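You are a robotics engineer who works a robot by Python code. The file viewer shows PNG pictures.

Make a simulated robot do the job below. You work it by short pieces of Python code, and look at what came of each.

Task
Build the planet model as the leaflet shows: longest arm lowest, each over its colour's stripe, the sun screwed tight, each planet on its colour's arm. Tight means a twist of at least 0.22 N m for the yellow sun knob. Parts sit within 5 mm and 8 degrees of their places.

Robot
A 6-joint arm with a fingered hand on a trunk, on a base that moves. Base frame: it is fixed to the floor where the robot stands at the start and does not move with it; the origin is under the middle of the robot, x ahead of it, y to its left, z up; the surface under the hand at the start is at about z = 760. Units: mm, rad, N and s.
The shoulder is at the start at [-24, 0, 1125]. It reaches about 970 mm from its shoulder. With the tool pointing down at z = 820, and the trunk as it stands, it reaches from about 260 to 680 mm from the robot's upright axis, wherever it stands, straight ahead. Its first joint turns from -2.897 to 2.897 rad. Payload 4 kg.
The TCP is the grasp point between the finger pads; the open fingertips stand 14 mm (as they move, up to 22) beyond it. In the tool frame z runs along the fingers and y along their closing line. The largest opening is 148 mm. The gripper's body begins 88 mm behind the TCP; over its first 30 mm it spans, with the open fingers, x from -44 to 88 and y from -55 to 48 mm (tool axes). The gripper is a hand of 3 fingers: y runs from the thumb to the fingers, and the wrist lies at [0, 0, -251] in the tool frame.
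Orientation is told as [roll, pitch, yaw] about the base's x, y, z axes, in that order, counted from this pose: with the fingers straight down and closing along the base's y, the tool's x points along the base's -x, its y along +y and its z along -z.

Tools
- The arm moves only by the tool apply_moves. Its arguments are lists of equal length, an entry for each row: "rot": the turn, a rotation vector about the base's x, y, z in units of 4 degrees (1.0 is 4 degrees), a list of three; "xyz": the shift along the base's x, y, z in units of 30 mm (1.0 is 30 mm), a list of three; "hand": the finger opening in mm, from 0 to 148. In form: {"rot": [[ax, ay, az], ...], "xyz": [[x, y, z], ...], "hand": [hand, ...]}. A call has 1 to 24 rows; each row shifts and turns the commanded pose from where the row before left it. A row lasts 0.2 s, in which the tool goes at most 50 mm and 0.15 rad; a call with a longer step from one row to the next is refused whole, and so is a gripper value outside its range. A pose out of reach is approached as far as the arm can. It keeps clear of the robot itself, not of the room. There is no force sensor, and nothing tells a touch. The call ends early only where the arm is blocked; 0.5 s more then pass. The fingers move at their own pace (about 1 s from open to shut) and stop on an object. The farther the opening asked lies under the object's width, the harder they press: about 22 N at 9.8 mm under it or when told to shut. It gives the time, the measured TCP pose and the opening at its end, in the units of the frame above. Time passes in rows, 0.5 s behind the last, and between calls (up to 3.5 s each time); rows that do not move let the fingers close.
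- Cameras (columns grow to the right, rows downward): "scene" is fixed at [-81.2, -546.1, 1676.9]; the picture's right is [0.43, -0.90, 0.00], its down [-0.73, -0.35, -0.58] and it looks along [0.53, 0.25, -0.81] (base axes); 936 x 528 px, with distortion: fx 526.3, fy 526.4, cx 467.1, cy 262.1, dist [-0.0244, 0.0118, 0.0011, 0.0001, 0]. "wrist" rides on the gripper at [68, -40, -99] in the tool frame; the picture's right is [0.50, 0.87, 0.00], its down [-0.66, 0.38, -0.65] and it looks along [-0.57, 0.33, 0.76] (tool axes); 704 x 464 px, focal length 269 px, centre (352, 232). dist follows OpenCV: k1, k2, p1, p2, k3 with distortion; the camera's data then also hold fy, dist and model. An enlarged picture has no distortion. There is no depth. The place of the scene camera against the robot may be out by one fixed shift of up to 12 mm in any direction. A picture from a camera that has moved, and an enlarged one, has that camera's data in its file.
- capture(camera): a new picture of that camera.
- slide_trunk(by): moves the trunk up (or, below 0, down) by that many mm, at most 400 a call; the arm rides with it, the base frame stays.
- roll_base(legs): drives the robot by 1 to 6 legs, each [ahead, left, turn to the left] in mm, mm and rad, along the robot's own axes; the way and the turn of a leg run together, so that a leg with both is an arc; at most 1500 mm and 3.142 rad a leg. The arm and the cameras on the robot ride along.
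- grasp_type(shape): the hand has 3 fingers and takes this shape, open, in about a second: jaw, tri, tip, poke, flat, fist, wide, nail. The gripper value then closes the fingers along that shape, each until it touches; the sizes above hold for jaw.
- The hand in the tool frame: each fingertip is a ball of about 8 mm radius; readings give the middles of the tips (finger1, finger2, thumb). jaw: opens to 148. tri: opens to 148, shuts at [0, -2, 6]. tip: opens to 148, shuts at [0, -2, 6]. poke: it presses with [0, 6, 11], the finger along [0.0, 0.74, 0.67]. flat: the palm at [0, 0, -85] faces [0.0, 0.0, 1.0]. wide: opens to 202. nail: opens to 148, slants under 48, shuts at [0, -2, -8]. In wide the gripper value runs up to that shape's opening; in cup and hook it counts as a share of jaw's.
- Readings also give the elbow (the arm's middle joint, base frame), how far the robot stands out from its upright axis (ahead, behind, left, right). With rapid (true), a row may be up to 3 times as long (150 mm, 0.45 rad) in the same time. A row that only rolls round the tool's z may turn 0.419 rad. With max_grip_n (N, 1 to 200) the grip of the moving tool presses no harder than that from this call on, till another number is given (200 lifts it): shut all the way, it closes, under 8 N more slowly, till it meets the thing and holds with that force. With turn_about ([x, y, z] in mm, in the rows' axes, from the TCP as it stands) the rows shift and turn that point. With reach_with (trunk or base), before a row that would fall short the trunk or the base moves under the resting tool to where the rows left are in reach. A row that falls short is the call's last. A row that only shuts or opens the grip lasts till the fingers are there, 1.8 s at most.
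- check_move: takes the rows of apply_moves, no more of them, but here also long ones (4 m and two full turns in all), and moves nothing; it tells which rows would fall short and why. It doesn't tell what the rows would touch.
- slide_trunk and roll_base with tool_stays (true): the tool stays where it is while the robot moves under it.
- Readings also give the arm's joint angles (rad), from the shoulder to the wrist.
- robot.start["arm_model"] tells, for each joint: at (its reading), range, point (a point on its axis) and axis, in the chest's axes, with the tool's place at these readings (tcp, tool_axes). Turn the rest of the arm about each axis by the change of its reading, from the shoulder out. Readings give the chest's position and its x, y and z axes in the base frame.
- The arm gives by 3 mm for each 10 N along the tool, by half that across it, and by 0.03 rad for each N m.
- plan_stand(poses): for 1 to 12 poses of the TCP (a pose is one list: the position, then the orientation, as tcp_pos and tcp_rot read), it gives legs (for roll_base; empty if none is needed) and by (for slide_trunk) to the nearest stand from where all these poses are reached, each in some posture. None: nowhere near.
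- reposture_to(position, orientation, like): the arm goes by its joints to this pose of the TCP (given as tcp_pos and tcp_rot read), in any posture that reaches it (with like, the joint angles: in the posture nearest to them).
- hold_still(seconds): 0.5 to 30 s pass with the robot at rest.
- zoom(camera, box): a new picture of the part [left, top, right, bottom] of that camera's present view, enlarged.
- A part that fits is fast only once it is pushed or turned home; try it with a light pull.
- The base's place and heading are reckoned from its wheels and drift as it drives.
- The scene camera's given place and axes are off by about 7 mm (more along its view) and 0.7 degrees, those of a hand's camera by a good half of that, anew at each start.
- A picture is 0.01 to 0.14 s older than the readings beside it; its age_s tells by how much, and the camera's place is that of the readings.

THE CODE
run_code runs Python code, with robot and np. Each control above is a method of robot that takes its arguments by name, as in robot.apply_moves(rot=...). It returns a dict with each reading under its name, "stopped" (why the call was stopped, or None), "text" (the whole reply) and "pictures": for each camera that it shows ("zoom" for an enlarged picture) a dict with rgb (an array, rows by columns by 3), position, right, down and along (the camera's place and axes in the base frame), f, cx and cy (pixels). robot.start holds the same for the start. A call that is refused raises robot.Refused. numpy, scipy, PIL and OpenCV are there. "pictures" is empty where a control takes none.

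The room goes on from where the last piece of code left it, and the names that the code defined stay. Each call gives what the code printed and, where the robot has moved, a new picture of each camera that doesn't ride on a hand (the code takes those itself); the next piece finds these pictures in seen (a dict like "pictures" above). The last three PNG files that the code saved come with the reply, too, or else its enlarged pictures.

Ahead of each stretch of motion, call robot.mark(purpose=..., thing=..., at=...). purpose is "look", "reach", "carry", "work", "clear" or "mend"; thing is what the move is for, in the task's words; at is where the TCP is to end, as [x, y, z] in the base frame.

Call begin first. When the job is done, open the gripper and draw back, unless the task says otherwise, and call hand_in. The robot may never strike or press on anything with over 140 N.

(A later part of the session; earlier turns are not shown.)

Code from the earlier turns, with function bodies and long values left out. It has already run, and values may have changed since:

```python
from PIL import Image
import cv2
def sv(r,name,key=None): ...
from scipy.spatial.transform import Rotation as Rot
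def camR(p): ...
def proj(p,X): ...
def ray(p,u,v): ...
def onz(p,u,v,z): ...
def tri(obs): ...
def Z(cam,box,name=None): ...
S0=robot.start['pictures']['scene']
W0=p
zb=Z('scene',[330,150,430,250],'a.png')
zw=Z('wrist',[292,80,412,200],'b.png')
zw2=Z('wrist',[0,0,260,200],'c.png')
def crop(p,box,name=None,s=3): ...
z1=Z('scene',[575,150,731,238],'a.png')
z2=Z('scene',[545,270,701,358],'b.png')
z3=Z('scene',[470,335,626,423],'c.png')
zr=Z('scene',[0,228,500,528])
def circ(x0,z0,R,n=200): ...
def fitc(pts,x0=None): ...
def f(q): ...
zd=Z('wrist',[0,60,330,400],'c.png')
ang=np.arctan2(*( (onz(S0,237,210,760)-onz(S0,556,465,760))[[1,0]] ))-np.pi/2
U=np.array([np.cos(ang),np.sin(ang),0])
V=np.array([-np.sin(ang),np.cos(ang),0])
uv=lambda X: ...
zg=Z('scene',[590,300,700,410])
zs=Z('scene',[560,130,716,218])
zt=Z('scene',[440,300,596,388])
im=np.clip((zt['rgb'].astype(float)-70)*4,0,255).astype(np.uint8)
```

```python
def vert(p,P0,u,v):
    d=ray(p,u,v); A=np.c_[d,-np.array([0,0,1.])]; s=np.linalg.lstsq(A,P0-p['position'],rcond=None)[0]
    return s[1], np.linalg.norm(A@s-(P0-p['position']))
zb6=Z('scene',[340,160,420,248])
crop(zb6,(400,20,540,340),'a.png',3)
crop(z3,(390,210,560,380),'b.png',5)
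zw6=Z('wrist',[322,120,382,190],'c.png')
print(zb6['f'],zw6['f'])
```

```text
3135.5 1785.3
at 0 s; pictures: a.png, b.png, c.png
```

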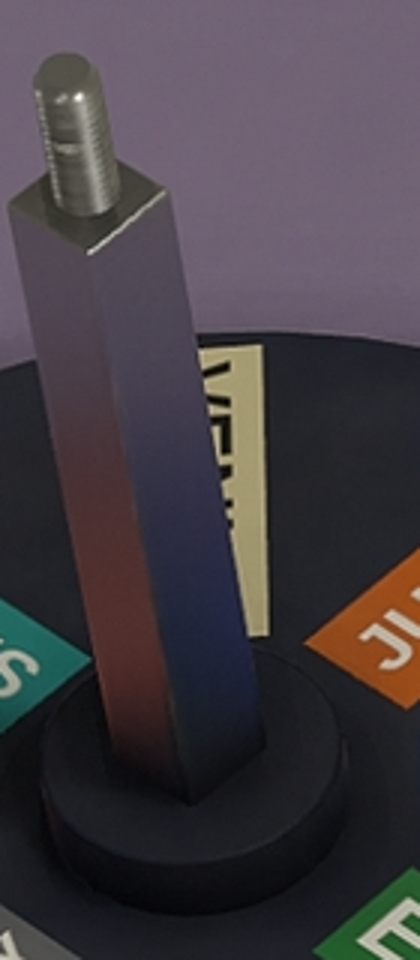

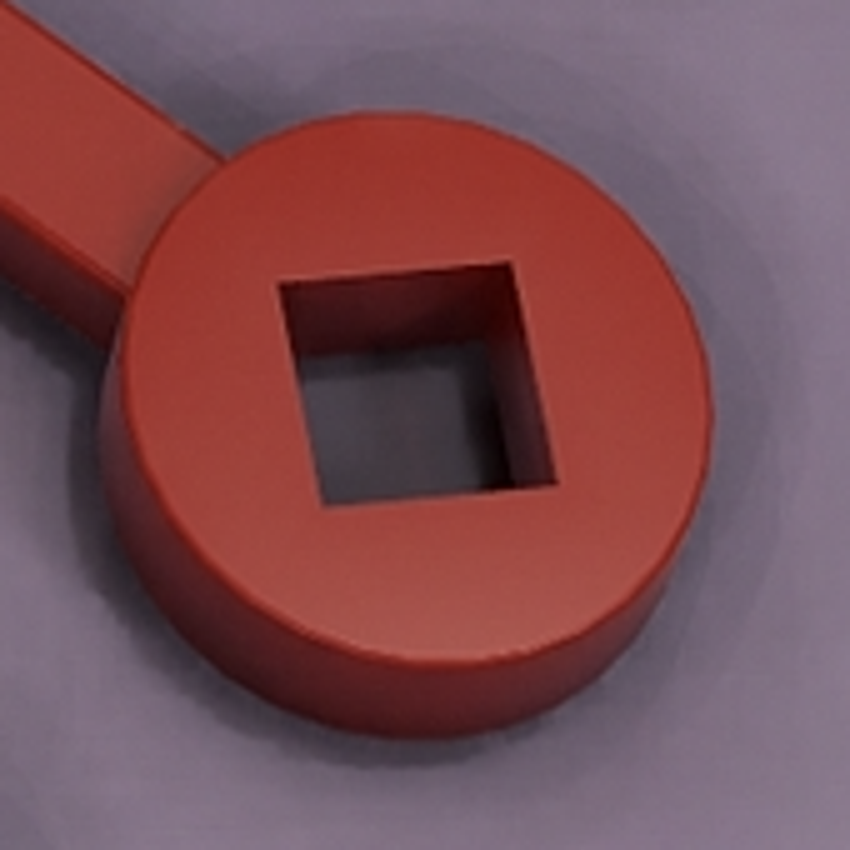

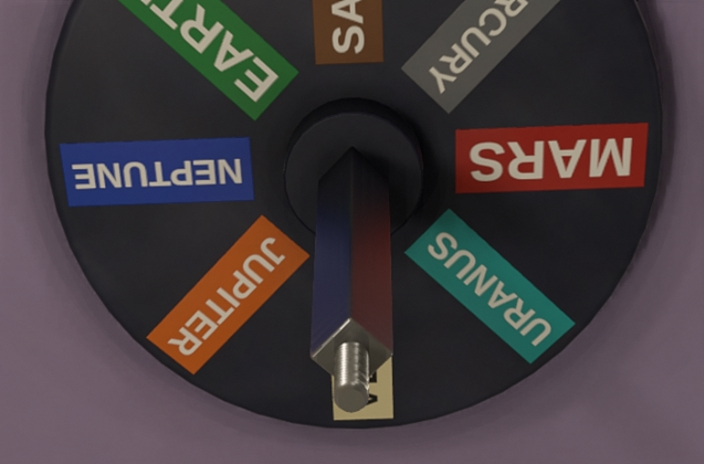

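```python
A=lambda x,y:(400+x/3,20+y/3)
B=lambda x,y:(390+x/5,210+y/5)
for zc_ in (784,):
    P=onz(zb6,*A(190,806),zc_); h=vert(zb6,P,*A(89,255)); print('post near corner',P,h)
    top=zc_+h[0]
    c=[onz(zb6,*A(*a),top) for a in [(89,255),(170,191),(9,204)]]
    print(c,np.linalg.norm(c[0]-c[1]),np.linalg.norm(c[0]-c[2]),np.linalg.norm(c[1]-c[2])/2**.5)
    C=(c[1]+c[2])/2; print('centre',C,'stud',vert(zb6,C,*A(65,78)))
    print('collar h',vert(zb6,onz(zb6,*A(200,864),zc_),*A(208,912)))
    P=onz(zw6,352,147,zc_); h=vert(zw6,P,351,318); print(P,h)
    c=[onz(zw6,*a,zc_+h[0]) for a in [(351,318),(393,354),(310,357)]]
    C=(c[1]+c[2])/2; print(np.linalg.norm(c[0]-c[1]),np.linalg.norm(c[0]-c[2]),np.linalg.norm(c[1]-c[2])/2**.5,C,vert(zw6,C,352,396))
c=[onz(z3,*B(*a),772) for a in [(278,284),(513,261),(559,485),(323,508)]]
print([np.linalg.norm(c[i]-c[i-1]) for i in range(4)], vert(z3,c[1],*B(492,337)), np.linalg.norm(onz(z3,*B(122,370),772)-onz(z3,*B(714,400),772)))
print('bar w',np.linalg.norm(onz(z3,*B(225,162),770)-onz(z3,*B(130,292),770)), vert(z3,onz(z3,*B(130,292),770),*B(115,345)))
for n,p_,f_,t_ in [('blue',z1,(87,256),(145,44)),('brown',z1,(189,466),(244,307)),('red',z3,(179,78),None),('grey',z3,(190,303),(196,268)),('orange',z2,(21,260),(52,134))]:
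    P=onz(p_,*f_,772); print(n,P,vert(p_,P,*t_) if t_ else '')
for n,(a,b) in dict(nep=((533,301),(653,292)),mars=((402,311),(280,319)),sat=((469,354),(470,449)),ura=((420,275),(338,221)),jup=((513,267),(594,201)),ear=((517,338),(604,395))).items():
    d=onz(zb,*b,774)-onz(zb,*a,774); print(n,np.degrees(np.arctan2(d[1],d[0])))
for n,(a,b) in dict(nep=((251,169),(63,175)),mars=((456,161),(646,155))).items():
    d=onz(zw6,*b,774)-onz(zw6,*a,774); print('w',n,np.degrees(np.arctan2(d[1],d[0])))
```

```text
post near corner [549.59 -28.02 784.  ] (np.float64(97.0174562687195), np.float64(1.2829860153799209))
[array([550.41, -29.01, 881.02]), array([563.59, -32.18, 881.02]), array([553.59, -16.06, 881.02])] 13.560237188472293 13.330873206217595 13.41280402451239
centre [558.59 -24.12 881.02] stud (np.float64(19.408581084973143), np.float64(0.061668435243730536))
collar h (np.float64(-9.104312129762448), np.float64(0.21913688781789012))
[543.41 -28.86 784.  ] (np.float64(95.59245503503718), np.float64(0.25584640958793603))
13.162964384908266 13.54820335910705 13.419778284678843 [551.62 -24.28 879.59] (np.float64(18.215865294053984), np.float64(0.11409787807180845))
[np.float64(14.543796628499408), np.float64(14.651150693817979), np.float64(14.563301756707123), np.float64(14.582801041357932)] (np.float64(-11.505349444605818), np.float64(0.21951525129030416)) 36.087581071065
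bar w 10.759159078024872 (np.float64(-8.186590497112904), np.float64(0.014798336801220672))
blue [ 811.16 -441.08  772.  ] (np.float64(112.29765428919191), np.float64(0.020592540376390734))
brown [ 724.31 -508.4   772.  ] (np.float64(88.1795604832913), np.float64(0.3794559735171789))
red [ 351.86 -409.48  772.  ] 
grey [ 283.79 -442.37  772.  ] (np.float64(26.705290724163646), np.float64(0.37317836395191434))
orange [ 462.18 -467.09  772.  ] (np.float64(77.95701906966092), np.float64(0.1074407241621934))
nep -58.93484045306561
mars 120.33912091213502
sat -148.71063460735883
ura 76.40811082146524
jup -14.225143356797378
ear -103.46490347368704
w nep -58.083505825449514
w mars 121.89557598542757
at 0 s; pictures: none, as the robot has not moved
```

```python
zt1=Z('scene',[385,262,541,350],'a.png')
zt2=Z('scene',[430,215,586,303],'b.png')
zt3=Z('scene',[470,175,626,263],'c.png')
zh=Z('scene',[590,210,746,298])
zbase=Z('scene',[302,160,458,248])
zleaf=Z('scene',[355,0,555,200])
r=robot.capture(camera='wrist'); print(r.keys(), r['text'])
for n,p_,a in [('blue',z1,(530,490)),('teal',z2,(473,358)),('green',z2,(601,144)),('orange',z2,(371,486)),('cream',z3,(521,109)),('red',z3,(473,287)),('grey',z3,(331,409))]:
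    X=onz(p_,*a,772); print(n,X,uv(X))
```

```text
dict_keys(['stopped', 'text', 'taken', 'pictures']) taken
blue [ 767.49 -626.76  772.  ] [ 899.85 -414.9   772.  ]
teal [ 490.5  -612.81  772.  ] [ 628.17 -470.67  772.  ]
green [ 589.59 -630.06  772.  ] [ 728.43 -462.59  772.  ]
orange [ 431.92 -595.92  772.  ] [ 567.23 -468.96  772.  ]
cream [ 388.26 -511.75  772.  ] [ 503.91 -398.39  772.  ]
red [ 325.54 -518.59  772.  ] [ 444.89 -420.69  772.  ]
grey [ 271.1  -493.55  772.  ] [ 385.92 -410.06  772.  ]
at 0 s; pictures: a.png, b.png, c.png
```

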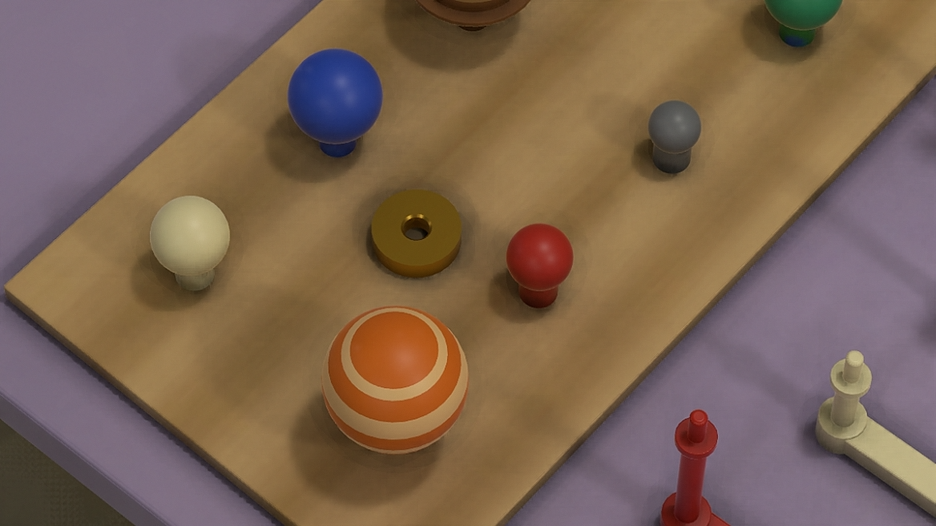

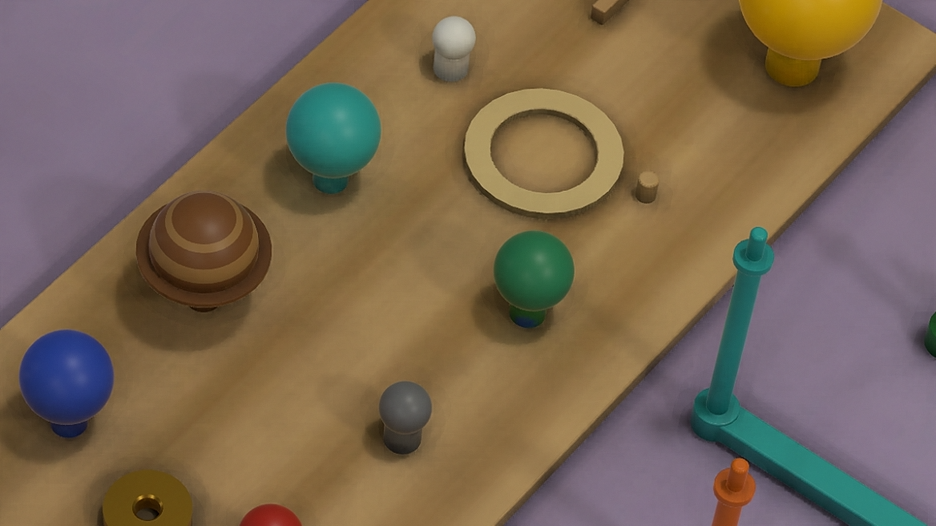

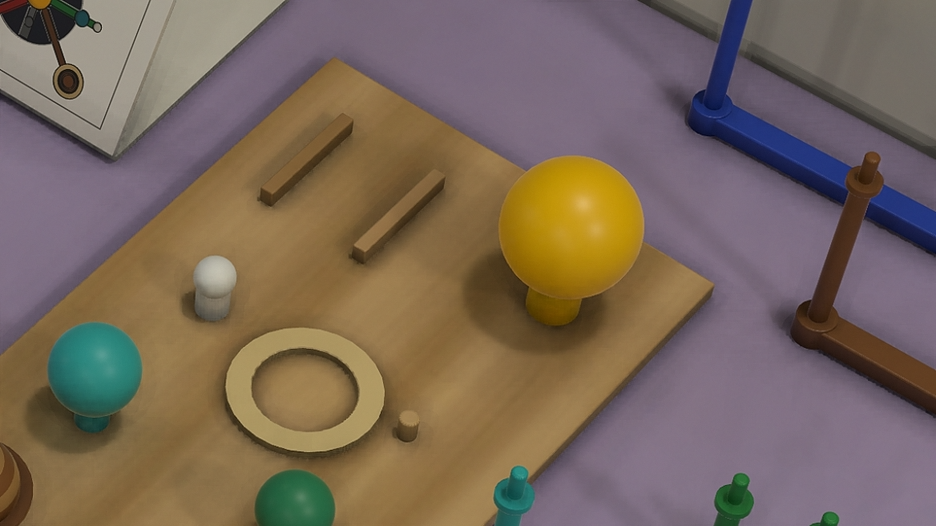

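```python
R0=np.diag([-1.,1,-1])
def Rt(yaw,tilt=None):
    R=Rot.from_euler('z',yaw,degrees=True).as_matrix()@R0
    return R if tilt is None else Rot.from_rotvec(np.radians(tilt)).as_matrix()@R
def Rof(r): return Rot.from_euler('xyz',r['tcp_rot']).as_matrix()@R0
def show(r):
    print('t',r['time'],'tcp',np.array(r['tcp_pos']),'rot',np.degrees(r['tcp_rot']),'w',r['grip_width'],'stop',r['stopped'])
    print('   q',np.array(r['joint angles']),'base',r['robot x, y, heading'],'trunk',r['trunk travel left (down, up)'],'tips',r['fingertips'])
W=lambda u,v,z: u*U+v*V+np.array([0,0,z])
def leg_to(r,P,head):
    x,y,h=r['robot x, y, heading']; th=head-h
    d=Rot.from_euler('z',-(h+th/2)).apply([P[0]-x,P[1]-y,0])/np.sinc(th/2/np.pi)
    return [float(d[0]),float(d[1]),float(th)]
last=robot.start
LOG=[]
leg=leg_to(last,W(212,-295,0),ang); print(leg)
robot.mark(purpose='reach',thing='blue Neptune arm',at=[560,-530,1147])
last=robot.roll_base(legs=[leg]); show(last); print(last['text'])
```

```text
[178.20306670319462, -316.55191631618794, -0.2507762265050755]
t 7.3 tcp [ 542.4 -489.2 1145.6] rot [ -0.06  -0.06 -13.18] w 148.1 stop stopped in leg 1: the robot was blocked (the scanner: something stands in the base's way); the commanded pose is now the measured one
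   q [ 0.2   0.15  0.    1.63  0.03  1.23 -1.77] base [123.7, -307.7, -0.225] trunk [-275.0, 42.0] tips [[71.0, 40.1, 6.2], [-70.6, 40.8, 5.9], [0.5, -82.2, 6.0]]
time: 7.3
tcp_pos: [542.4, -489.2, 1145.6]
tcp_rot: [-0.001, -0.001, -0.23]
grip_width: 148.1
shape: jaw
fingertips: [[71.0, 40.1, 6.2], [-70.6, 40.8, 5.9], [0.5, -82.2, 6.0]]
joint angles: [0.197, 0.147, 0.0, 1.632, 0.028, 1.234, -1.775]
elbow: [234.2, -350.6, 1475.3]
trunk travel left (down, up): [-275.0, 42.0]
robot x, y, heading: [123.7, -307.7, -0.225]
stands out: [528.0, 278.0, 357.0, 260.0]
chest position: [75.3, -294.0, 1129.5]
chest axes: [[0.9655, -0.2244, -0.1322], [0.2264, 0.974, 0.0], [0.1288, -0.0299, 0.9912]]
stopped in leg 1: the robot was blocked (the scanner: something stands in the base's way); the commanded pose is now the measured one
at 7 s; pictures: scene
```

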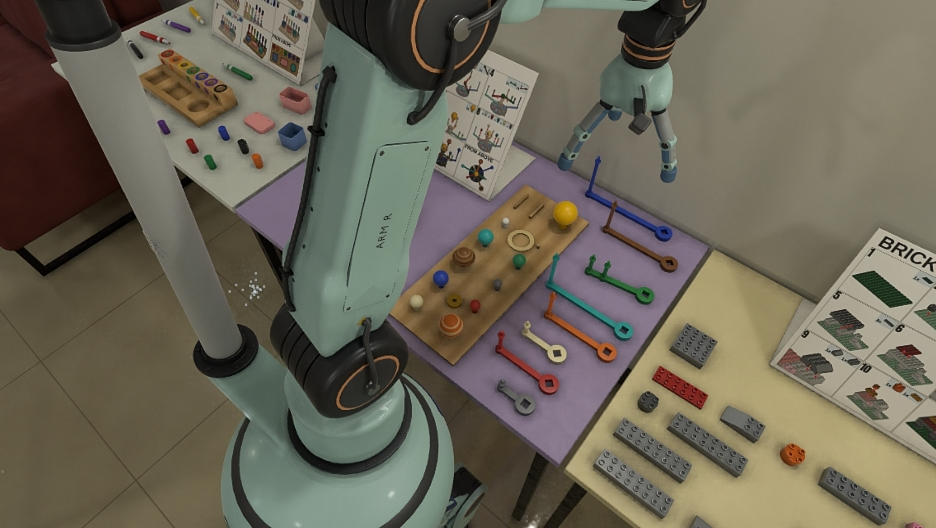

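```python
def WP(name=None,box=None):
    r=robot.capture(camera='wrist') if box is None else robot.zoom(camera='wrist',box=[float(b) for b in box])
    p=list(r['pictures'].values())[0]; p['tcp']=np.array(last['tcp_pos']); p['R']=Rof(last); p['base']=list(last['robot x, y, heading']); p['t']=last['time']
    if name: Image.fromarray(p['rgb']).save(name)
    return p
for q in (W0,zw,zw2,zw6,zd): q['tcp']=np.array(robot.start['tcp_pos']); q['R']=Rof(robot.start); q['t']=0
W1=WP('a.png')
for q in (W0,W1): print(q['R'].T@(q['position']-q['tcp']), (q['R'].T@camR(q)).T.round(4).tolist())
def chk(P,R):
    d=(np.array(P)-np.array(last['tcp_pos']))/30; rv=np.degrees(Rot.from_matrix(R@Rof(last).T).as_rotvec())/4
    return robot.check_move(rot=[rv.tolist()],xyz=[d.tolist()],hand=[60])['text'].split('\n')[0]
for u in (870,880,890,900):
  for t in (0,4,8):
    print(u,t,chk(W(u,-415,775),Rt(-15,-t*V)))
Z('scene',[570,0,730,190],'b.png');
```

```text
[ 66.96 -37.87 -98.97] [[0.5014, 0.8652, -0.0008], [-0.6548, 0.3789, -0.654], [-0.5655, 0.3285, 0.7565]]
[  65.12  -40.02 -100.23] [[0.5004, 0.8657, -0.0007], [-0.6546, 0.3779, -0.6548], [-0.5667, 0.3281, 0.7558]]
870 0 every row is in reach
870 4 every row is in reach
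870 8 every row is in reach
880 0 would fall short: row 1 (row 1: the arm is stretched; short by 5.0 mm and 0.0 rad; no clear posture reaches the last pose from here; it does with the base 100.0 mm ahead and 0.0 to the left; it does with the tool turned by [-0.07, -0.244, 0.0] rad about the base axes; with reach_with the robot looks for a place from which the rows are in reach)
880 4 every row is in reach
880 8 every row is in reach
890 0 would fall short: row 1 (row 1: the arm is stretched; short by 19.0 mm and 0.0 rad; no clear posture reaches the last pose from here; it does with the base 100.0 mm ahead and 0.0 to the left; it does with the tool turned by [-0.14, -0.506, 0.0] rad about the base axes; with reach_with the robot looks for a place from which the rows are in reach)
890 4 every row is in reach
890 8 every row is in reach
900 0 would fall short: row 1 (row 1: the arm is stretched; short by 33.0 mm and 0.0 rad; no clear posture reaches the last pose from here; it does with the base 100.0 mm ahead and 0.0 to the left; it does with the tool turned by [-0.14, -0.506, 0.0] rad about the base axes; with reach_with the robot looks for a place from which the rows are in reach)
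900 4 would fall short: row 1 (row 1: the arm is stretched; short by 8.0 mm and 0.0 rad; no clear posture reaches the last pose from here; it does with the base 100.0 mm ahead and 0.0 to the left; it does with the tool turned by [-0.07, -0.244, 0.0] rad about the base axes; with reach_with the robot looks for a place from which the rows are in reach)
900 8 every row is in reach
at 7 s; pictures: scene, a.png, b.png
```

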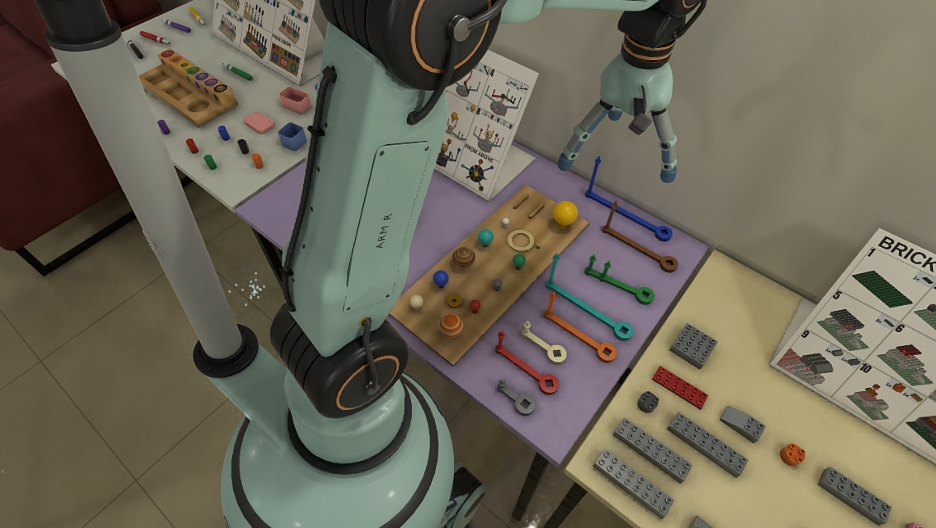

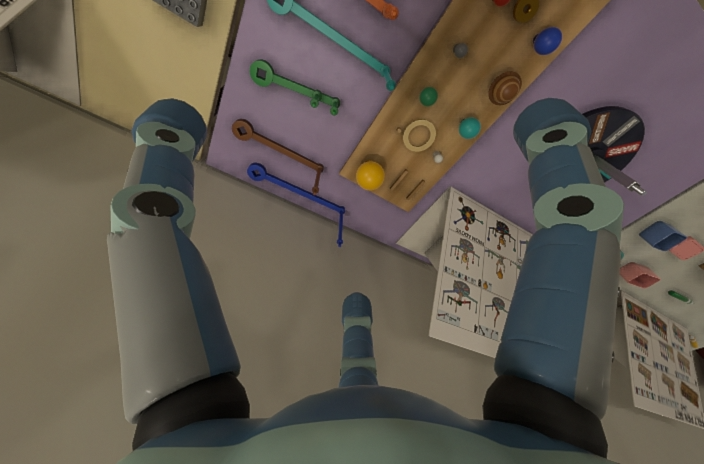

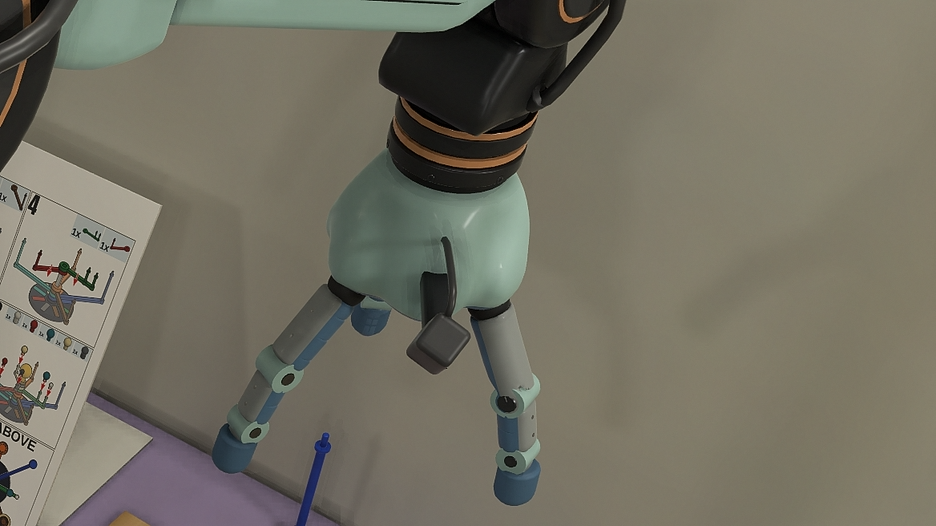

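```python
W1a=WP('a.png',[195,105,372,222])
W1b=WP('b.png',[230,0,407,117])
W1c=WP('c.png',[555,100,672,200])
W1d=WP(None,[340,90,517,207])
W1e=WP(None,[420,0,597,117])
def rel(r,p):
    A_=np.array(r['chest axes']); return A_@(p-np.array(r['chest position']))
print(rel(robot.start,W0['position']),rel(last,W1['position']),rel(robot.start,W0['tcp']),rel(last,W1['tcp']))
```

```text
[ 413.17 -125.    172.03] [ 414.7  -124.19  172.64] [492.76 -87.2   82.87] [492.66 -84.37  81.96]
at 7 s; pictures: a.png, b.png, c.png
```

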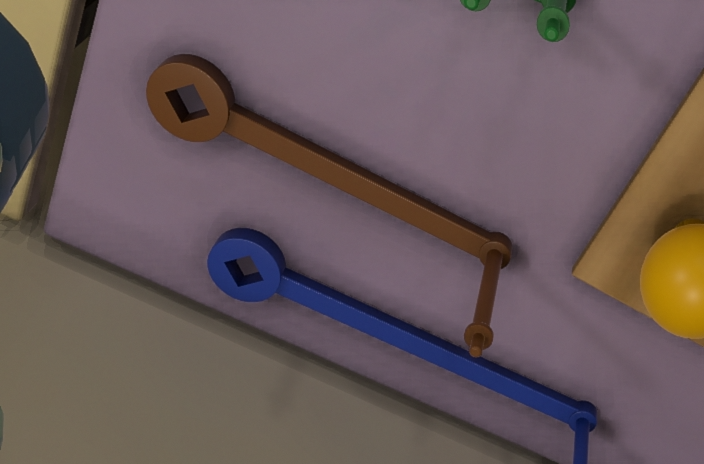

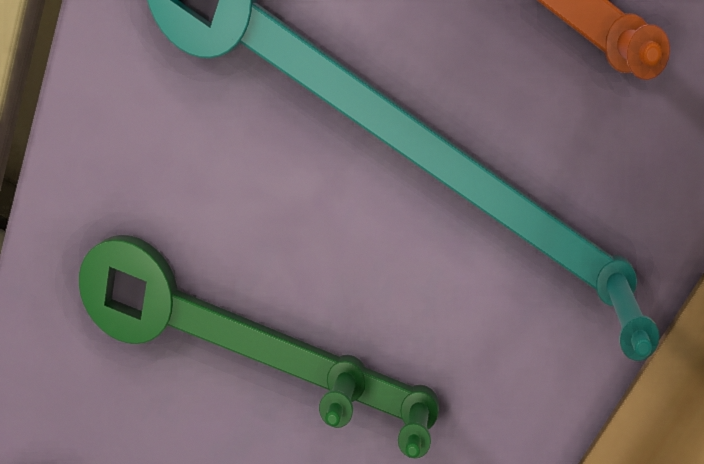

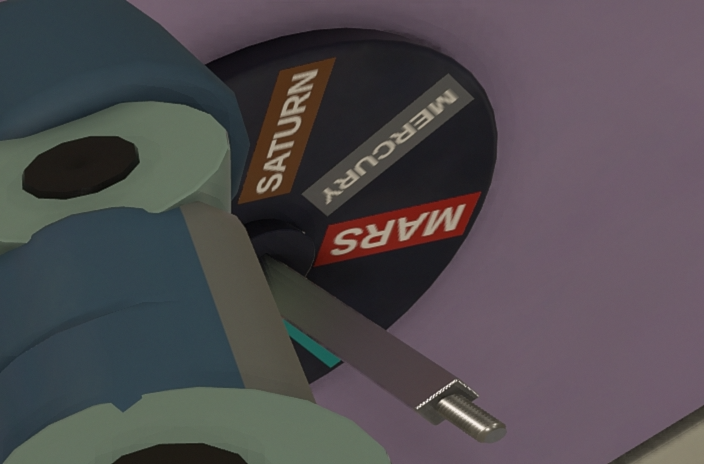

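```python
for n,p_,a in [('blue',W1a,(243,271)),('brown',W1a,(187,105)),('green',W1b,(125,294)),('bluefoot',W1a,(582,417)),('brownfoot',W1a,(494,251)),('tealfoot',W1b,(617,283))]:
    print(n,uv(onz(p_,*a,772)))
print('brown scene',uv(onz(zh,0,0,772)))
print('edge',[uv(onz(W1a,*a,760)) for a in [(48,234),(300,352),(550,462)]])
print('post',onz(W1c,492,431,899),onz(W1c,447,400,880))
W1f=WP(None,[270,180,400,266]); g=W1f['rgb'].astype(float); m=np.median(g[300:]); Image.fromarray(np.clip((cv2.GaussianBlur(g,(0,0),1.5)-np.median(g[300:],axis=(0,1)))*9+128,0,255).astype(np.uint8)).save('a.png')
zs2=Z('scene',[560,130,716,218]); g=zs2['rgb'].astype(float); Image.fromarray(np.clip((cv2.GaussianBlur(g,(0,0),1.5)-np.median(g[100:250,200:400],axis=(0,1)))*9+128,0,255).astype(np.uint8)).save('b.png')
```

```text
blue [ 902.19 -405.72  772.  ]
brown [ 835.13 -453.23  772.  ]
green [ 731.62 -453.48  772.  ]
bluefoot [ 892.39 -218.33  772.  ]
brownfoot [ 827.96 -304.75  772.  ]
tealfoot [ 628.96 -292.1   772.  ]
brown scene [ 851.04 -253.7   772.  ]
edge [array([ 940.56, -495.2 ,  760.  ]), array([ 941.53, -364.79,  760.  ]), array([ 938.02, -214.01,  760.  ])]
post [554.57 -26.93 899.  ] [554.38 -26.71 880.  ]
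at 7 s; pictures: a.png, b.png
```

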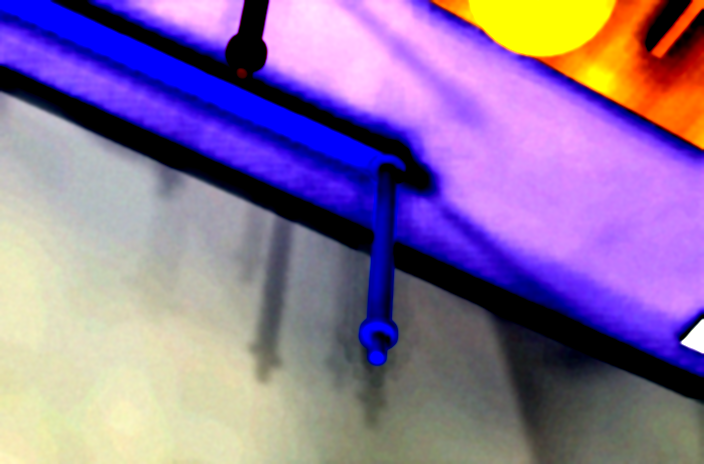

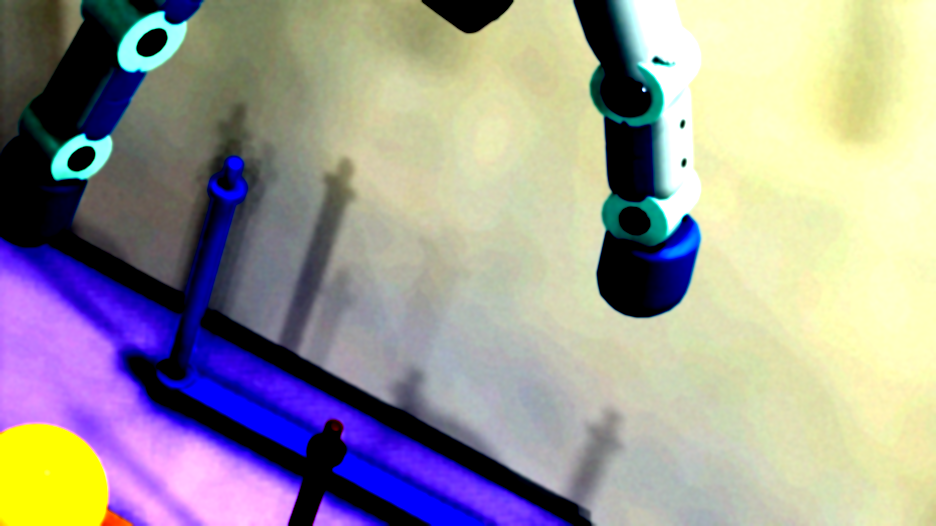

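```python
for a,b in [((234,162),(377,358)),((345,160),(263,380)),((239,105),(372,425)),((338,178),(264,350)),((176,370),(386,165))]:
    X,e=tri([(zs2,*a),(W1f,*b)]); print(uv(X),e[0])
```

```text
[ 867.04 -233.29  913.27] 2.2777238272312643
[ 909.7  -255.56  897.67] 3.723858427437813
[ 893.89 -219.43  913.51] 2.216434897686875
[ 890.6  -262.81  905.57] 2.3274253956923707
[ 881.78 -226.57  789.67] 2.3534702923033604
at 7 s; pictures: none, as the robot has not moved
```

```python
CMD=dict(P=np.array(last['tcp_pos'],float),yaw=float(np.degrees(last['tcp_rot'][2])),tilt=np.zeros(3),hand=148.)
def st(c): return np.r_[c['P'],c['yaw'],c['tilt'],c['hand']]
def plan(vias,win=1.5):
    cur=st(CMD); S=[cur]; T=[0.]
    for v in vias:
        n=cur.copy()
        if 'P' in v: n[:3]=v['P']
        if 'd' in v: n[:3]=cur[:3]+np.array(v['d'],float)
        if 'yaw' in v: n[3]=v['yaw']
        if 'tilt' in v: n[4:7]=v['tilt']
        if 'hand' in v: n[7]=v['hand']
        a=np.linalg.norm(np.r_[n[3]-cur[3],n[4:7]-cur[4:7]])
        dt=max(np.linalg.norm(n[:3]-cur[:3])/v.get('v',44),a/v.get('w',8.2),v.get('n',0),1e-3)
        S.append(n);T.append(T[-1]+dt);cur=n
    S=np.array(S);T=np.array(T); N=max(1,int(np.ceil(T[-1]+win-1e-6))); k=(T[-1]+win)/N
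    out=[]
    for i in range(1,N+1):
        ts=i*k-np.linspace(0,win,31)
        out.append([np.interp(ts,T,S[:,j]).mean() for j in range(8)])
    out[-1]=S[-1]
    return np.array(out)
def torows(out,prev):
    rot=[];xyz=[];hand=[]
    for s in out:
        dR=Rt(s[3],s[4:7])@Rt(prev[3],prev[4:7]).T
        rot.append((np.degrees(Rot.from_matrix(dR).as_rotvec())/4).tolist()); xyz.append(((s[:3]-prev[:3])/30).tolist()); hand.append(float(np.clip(s[7],0,148))); prev=s
    return dict(rot=rot,xyz=xyz,hand=hand)
def go(vias,win=1.5,check=False,quiet=False,**kw):
    global last
    out=plan(vias,win)
    if check:
        idx=np.unique(np.linspace(0,len(out)-1,min(24,len(out))).round().astype(int))
        print(len(out),'rows:',robot.check_move(**torows(out[idx],st(CMD)))['text']); return out
    for i in range(0,len(out),24):
        ch=out[i:i+24]; last=robot.apply_moves(**torows(ch,st(CMD)),**kw)
        s=ch[-1]; CMD.update(P=s[:3].copy(),yaw=float(s[3]),tilt=s[4:7].copy(),hand=float(s[7]))
        e=np.array(last['tcp_pos'])-CMD['P']; er=np.degrees(Rot.from_matrix(Rof(last)@Rt(CMD['yaw'],CMD['tilt']).T).as_rotvec())
        LOG.append((st(CMD),{k:v for k,v in last.items() if k!='pictures'}))
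        if last['stopped'] or 'short' in last['text']: print('!!!',last['text']); return False
    if not quiet: print('t',last['time'],'cmd',CMD['P'],round(CMD['yaw'],1),'err',e,er,'w',last['grip_width'],'q',np.array(last['joint angles']),'trunk',last['trunk travel left (down, up)'][1],'\n   tips',last['fingertips'])
    return True
_WP=WP
def WP(name=None,box=None):
    p=_WP(name,box); p['cmd']=st(CMD); p['read']={k:v for k,v in last.items() if k not in('pictures',)}; return p
for q in (W1,W1a,W1b,W1c,W1d,W1e,W1f): q['cmd']=st(CMD); q['read']={k:v for k,v in last.items() if k!='pictures'}
pre=W(862,-406,850)
vias=[dict(P=W(800,-400,960),yaw=-12,tilt=-5*V,hand=68),dict(P=pre,v=35)]
go(vias,check=True)
robot.mark(purpose='reach',thing='blue Neptune arm',at=pre.tolist())
go(vias)
W2=WP('a.png'); W2a=WP('b.png',[264,70,440,186])
Z('scene',[560,60,800,290],'c.png');
```

```text
11 rows: every row is in reach
fingertips at the last pose, as now bent (base frame): [[673.0, -555.0, 838.0], [811.0, -584.0, 851.0], [717.0, -689.0, 845.0]]
t 10.0 cmd [ 733.07 -608.68  850.  ] -12.0 err [-0.77  1.18  0.  ] [0.06 0.06 0.02] w 68.5 q [ 0.23  1.04  0.    0.91  0.06  0.98 -1.85] trunk 42.0 
   tips [[35.5, 21.2, 5.6], [-35.9, 20.9, 5.9], [0.2, -41.4, 5.4]]
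at 10 s; pictures: scene, a.png, b.png, c.png
```

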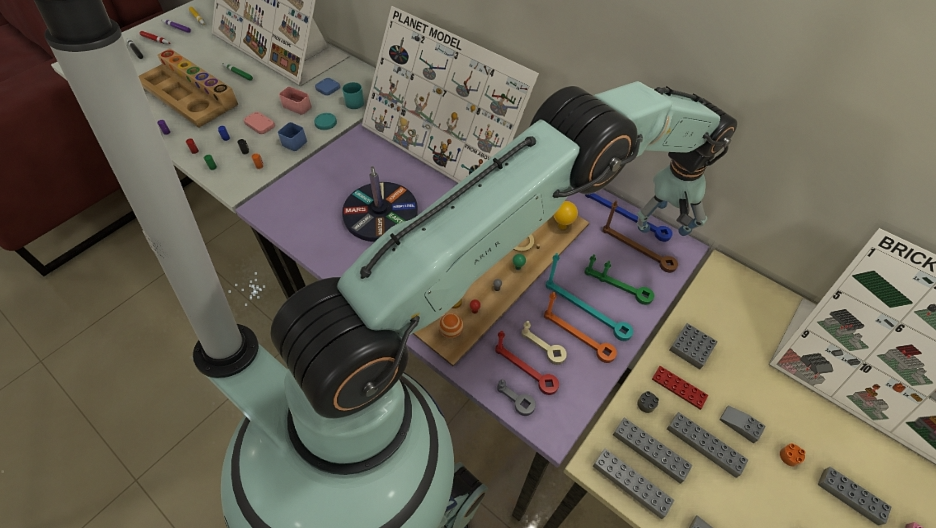

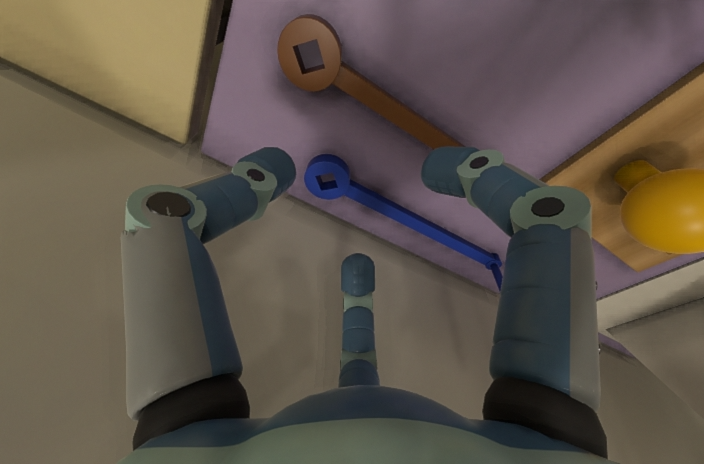

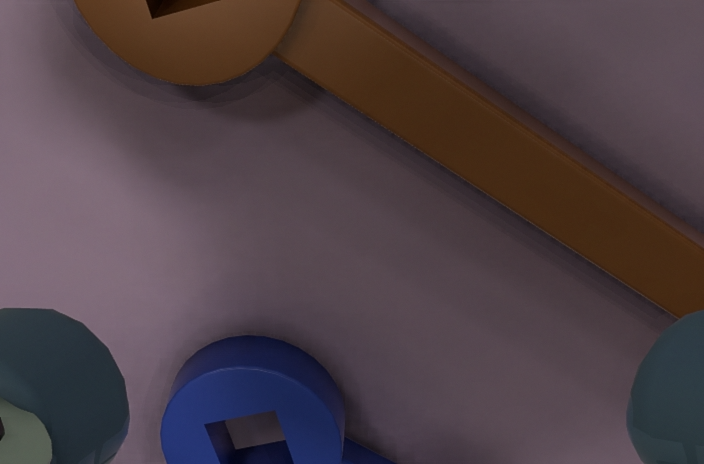

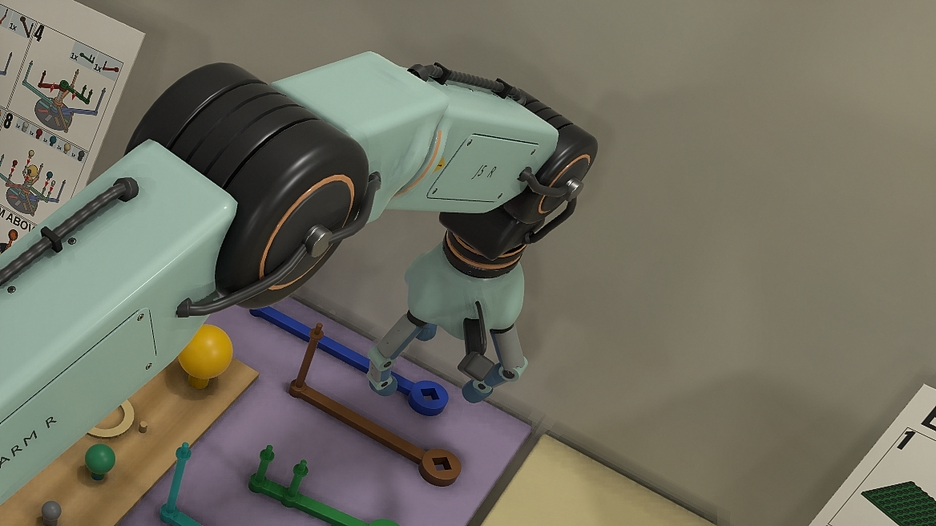

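```python
W2a=WP('a.png',[268,135,385,212]); W2b=WP('b.png',[250,10,370,95]); W2c=WP('c.png',[130,90,330,222])
```

```text
at 10 s; pictures: a.png, b.png, c.png
```

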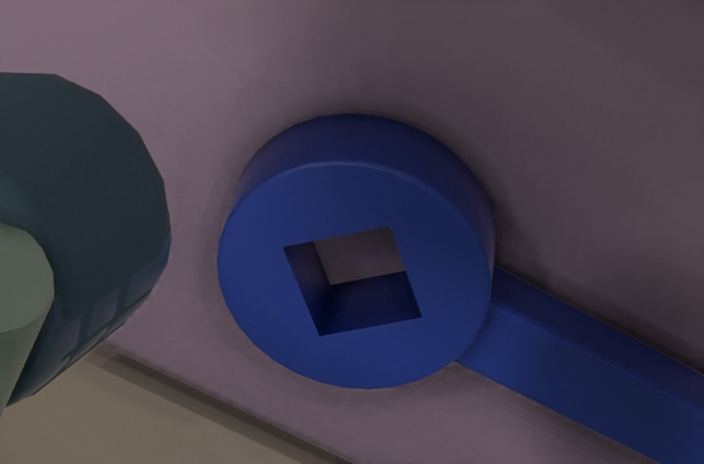

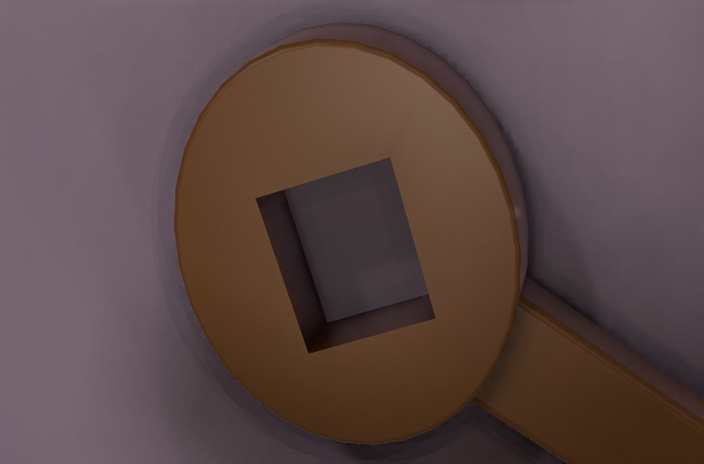

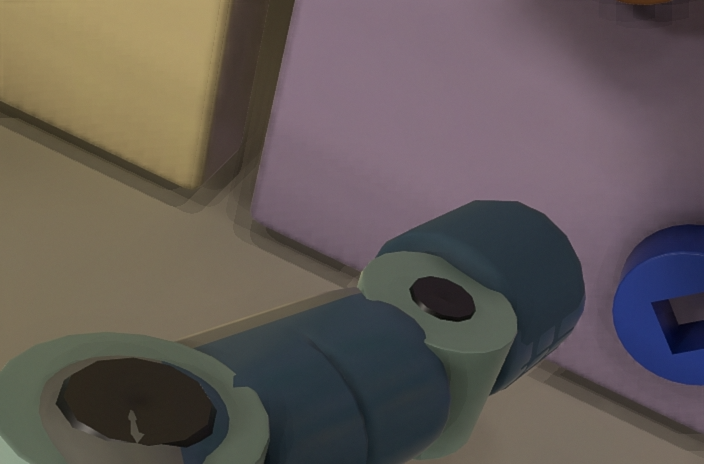

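```python
bl=[(283,247),(390,226),(422,318),(321,336)]; br=[(255,198),(391,157),(435,319),(309,353)]
for z in (769,772,775):
  for p_,c in ((W2a,bl),(W2b,br)):
    X=np.array([onz(p_,*a,z) for a in c]); print(z,uv(X.mean(0)),np.array([np.linalg.norm(X[i]-X[i-1]) for i in range(4)]))
bl1=[(224,262),(253,257),(263,281),(234,288)]; br1=[(165,91),(198,85),(209,117),(177,123)]
for c1,p2,c2 in ((bl1,W2a,bl),(br1,W2b,br)):
    X,e=tri([(W1a,*np.mean(c1,0)),(p2,*proj(p2,np.mean([onz(p2,*a,772) for a in c2],0))[0])]); print(uv(X),e)
print('edge',[uv(onz(W2c,*a,760)) for a in [(253,222),(704,440),(195,190)]])
for q in (W0,W1,W2): 
    if 'cmd' in q: R=Rt(q['cmd'][3],q['cmd'][4:7]); print(R.T@(q['position']-q['cmd'][:3]), q['R'].T@(q['position']-q['tcp']))
```

```text
769 [ 904.91 -406.86  769.  ] [14.3  14.31 14.37 14.06]
769 [ 836.98 -455.21  769.  ] [14.35 14.52 14.42 14.22]
772 [ 902.9  -407.56  772.  ] [14.05 14.07 14.13 13.82]
772 [ 836.14 -455.08  772.  ] [14.11 14.27 14.18 13.97]
775 [ 900.9  -408.27  775.  ] [13.81 13.82 13.88 13.58]
775 [ 835.3  -454.96  775.  ] [13.86 14.02 13.93 13.73]
[ 907.93 -405.76  764.3 ] [np.float64(0.11569894627978376), np.float64(0.11569894627992881)]
[ 838.59 -454.95  764.11] [np.float64(0.5082877045165073), np.float64(0.5082877045164294)]
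edge [array([ 942.12, -497.64,  760.  ]), array([ 941.16, -384.8 ,  760.  ]), array([ 941.23, -509.76,  760.  ])]
[  65.22  -39.92 -100.2 ] [  65.12  -40.02 -100.23]
[  67.38  -39.21 -100.2 ] [  66.51  -40.1  -100.06]
at 10 s; pictures: none, as the robot has not moved
```

```python
F1=WP(None,[215,135,332,212]); F2=WP(None,[395,135,512,212]); F3=WP(None,[300,240,417,317])
def toolcam(p):
    R=Rt(p['cmd'][3],p['cmd'][4:7])
    return dict(position=np.array([67.,-39.3,-99.8]),right=np.array([0.501,0.8654,-0.0008]),down=np.array([-0.6547,0.3784,-0.6544]),along=np.array([-0.5661,0.3283,0.7562]),f=p['f'],cx=p['cx'],cy=p['cy'],rgb=p['rgb'])
def draw_sphere(im,c,X,r,col=(255,255,0)):
    d=X-c['position']; L=np.linalg.norm(d); d/=L; a=np.cross(d,[0,0,1.]); a/=np.linalg.norm(a); b=np.cross(d,a)
    t=np.linspace(0,2*np.pi,60); rr=r*np.sqrt(1-(r/L)**2); pts=X-d*r*r/L+rr*(np.outer(np.cos(t),a)+np.outer(np.sin(t),b))
    for u_,v_ in proj(c,pts): cv2.circle(im,(int(round(u_)),int(round(v_))),1,col,-1)
tips=np.array([[35.9,20.7,5.7],[-35.9,20.7,5.7],[0,-41.4,5.7]])
for n,F,k in (('a.png',F1,2),('b.png',F2,0),('c.png',F3,1)):
    im=np.clip(F['rgb']*1.5,0,255).astype(np.uint8).copy(); draw_sphere(im,toolcam(F),tips[k],8); Image.fromarray(im).save(n)
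```

```text
at 10 s; pictures: a.png, b.png, c.png
```

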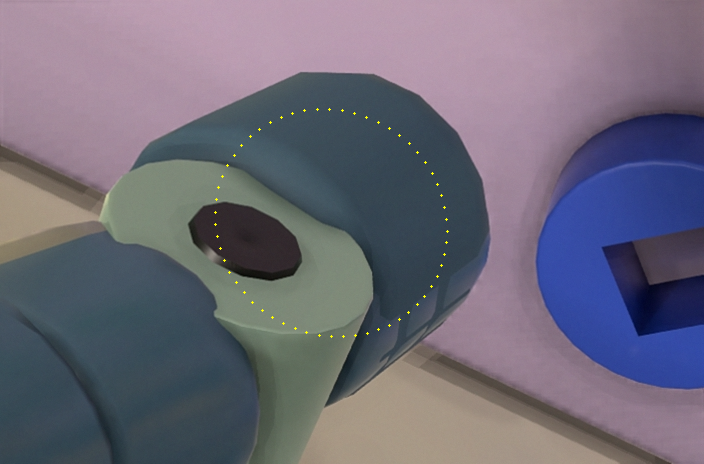

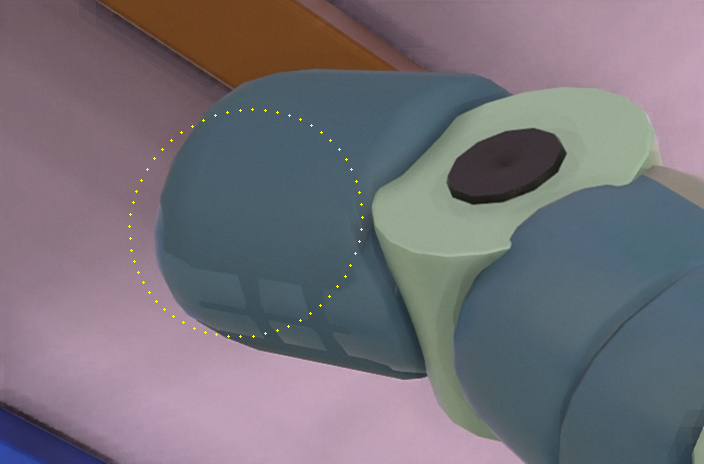

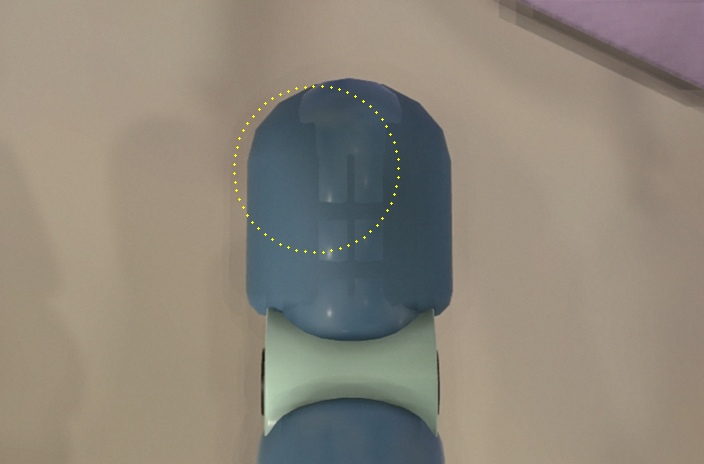

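```python
vias=[dict(P=W(892,-408,795),yaw=0,tilt=-6*V,hand=56,v=25)]
go(vias,check=True)
robot.mark(purpose='reach',thing='blue Neptune arm',at=W(899,-408,772).tolist())
go(vias)
W3=WP('a.png'); W3a=WP('b.png',[270,150,446,266])
Z('scene',[600,170,756,258],'c.png');
```

```text
5 rows: every row is in reach
fingertips at the last pose, as now bent (base frame): [[726.0, -598.0, 785.0], [798.0, -598.0, 793.0], [762.0, -661.0, 791.0]]
t 11.3 cmd [ 761.62 -618.12  795.  ] 0.0 err [-1.22  0.12  0.2 ] [-0.04  0.19 -0.02] w 54.4 q [ 0.23  1.26  0.    0.61  0.06  1.04 -2.05] trunk 42.0 
   tips [[31.6, 18.4, 6.5], [-31.0, 17.5, 6.1], [-0.9, -36.0, 6.8]]
at 11 s; pictures: scene, a.png, b.png, c.png
```

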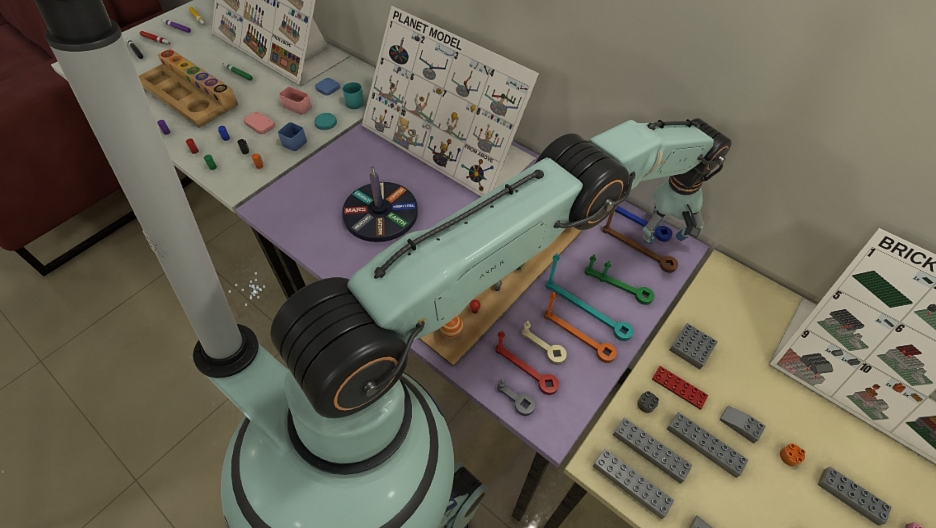

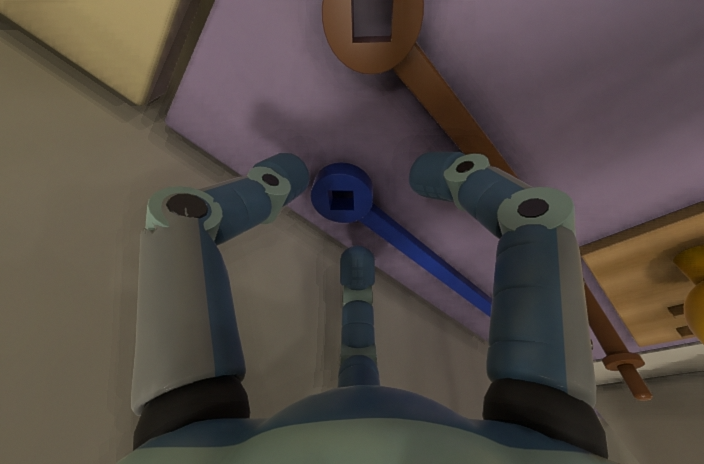

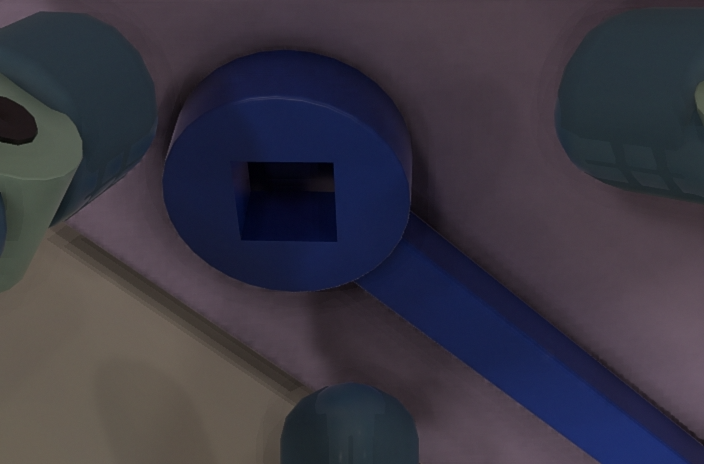

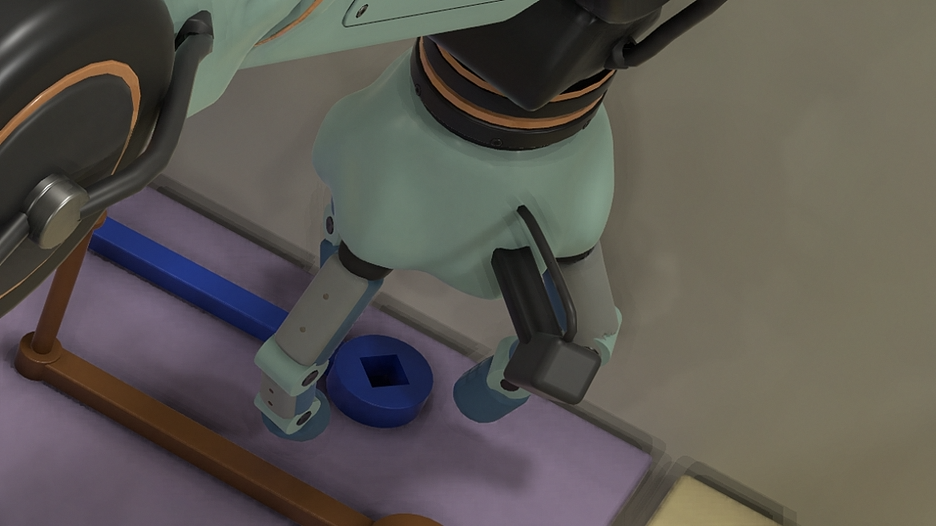

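```python
HE0R=np.array([[0.5009,0.8655,-0.0008],[-0.6547,0.3784,-0.6544],[-0.5661,0.3283,0.7562]]).T
u_,_,v_=np.linalg.svd(HE0R); HE0R=u_@v_
HE=dict(p=np.array([67.,-39.3,-99.8])-2.8*HE0R[:,0],R=HE0R.copy())
def tc(p,he=None):
    he=he or HE
    return dict(position=he['p'],right=he['R'][:,0],down=he['R'][:,1],along=he['R'][:,2],f=p['f'],cx=p['cx'],cy=p['cy'],rgb=p['rgb'])
def wc(p,he=None):
    he=he or HE; R=Rt(p['cmd'][3],p['cmd'][4:7]); M=R@he['R']
    return dict(position=p['cmd'][:3]+R@he['p'],right=M[:,0],down=M[:,1],along=M[:,2],f=p['f'],cx=p['cx'],cy=p['cy'],rgb=p['rgb'])
W3b=WP(None,[284,155,401,232]); Image.fromarray(np.clip(W3b['rgb']*2.2,0,255).astype(np.uint8)).save('a.png')
bl3=[(231,162),(334,162),(337,241),(241,240)]
for z in (763,765,767):
    X=np.array([onz(wc(W3a),*a,z) for a in bl3]); print(z,uv(X.mean(0)),np.array([np.linalg.norm(X[i]-X[i-1]) for i in range(4)]))
    X=np.array([onz(wc(W2a),*a,z) for a in bl]); print('  ',uv(X.mean(0)),np.array([np.linalg.norm(X[i]-X[i-1]) for i in range(4)]))
    X=np.array([onz(wc(W1a),*a,z) for a in bl1]); print('  ',uv(X.mean(0)))
print('bar',uv(onz(wc(W3a),600,463,763)),uv(onz(wc(W3a),358,283,763)),'edge',uv(onz(wc(W3a),300,388,753)))
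print('brown bar',uv(onz(wc(W3),398,68,763)),uv(onz(wc(W3),457,147,763)))
print(np.array([uv(CMD['P']+Rt(CMD['yaw'],CMD['tilt'])@t) for t in np.array(last['fingertips'])]))
```

```text
763 [ 911.54 -405.44  763.  ] [14.78 14.97 14.85 14.88]
   [ 911.   -407.44  763.  ] [14.8  14.8  14.88 14.54]
   [ 907.05 -407.03  763.  ]
765 [ 910.22 -406.39  765.  ] [14.54 14.73 14.62 14.64]
   [ 909.66 -407.92  765.  ] [14.64 14.64 14.72 14.38]
   [ 905.71 -406.92  765.  ]
767 [ 908.91 -407.33  767.  ] [14.31 14.49 14.38 14.4 ]
   [ 908.32 -408.4   767.  ] [14.47 14.47 14.55 14.22]
   [ 904.36 -406.81  767.  ]
bar [ 913.17 -324.65  763.  ] [ 914.9  -386.61  763.  ] edge [ 949.03 -368.38  753.  ]
brown bar [ 843.95 -436.47  763.  ] [ 844.94 -389.76  763.  ]
[[ 857.67 -398.09  784.86]
 [ 918.14 -383.3   791.61]
 [ 902.53 -442.63  789.27]]
at 11 s; pictures: a.png
```

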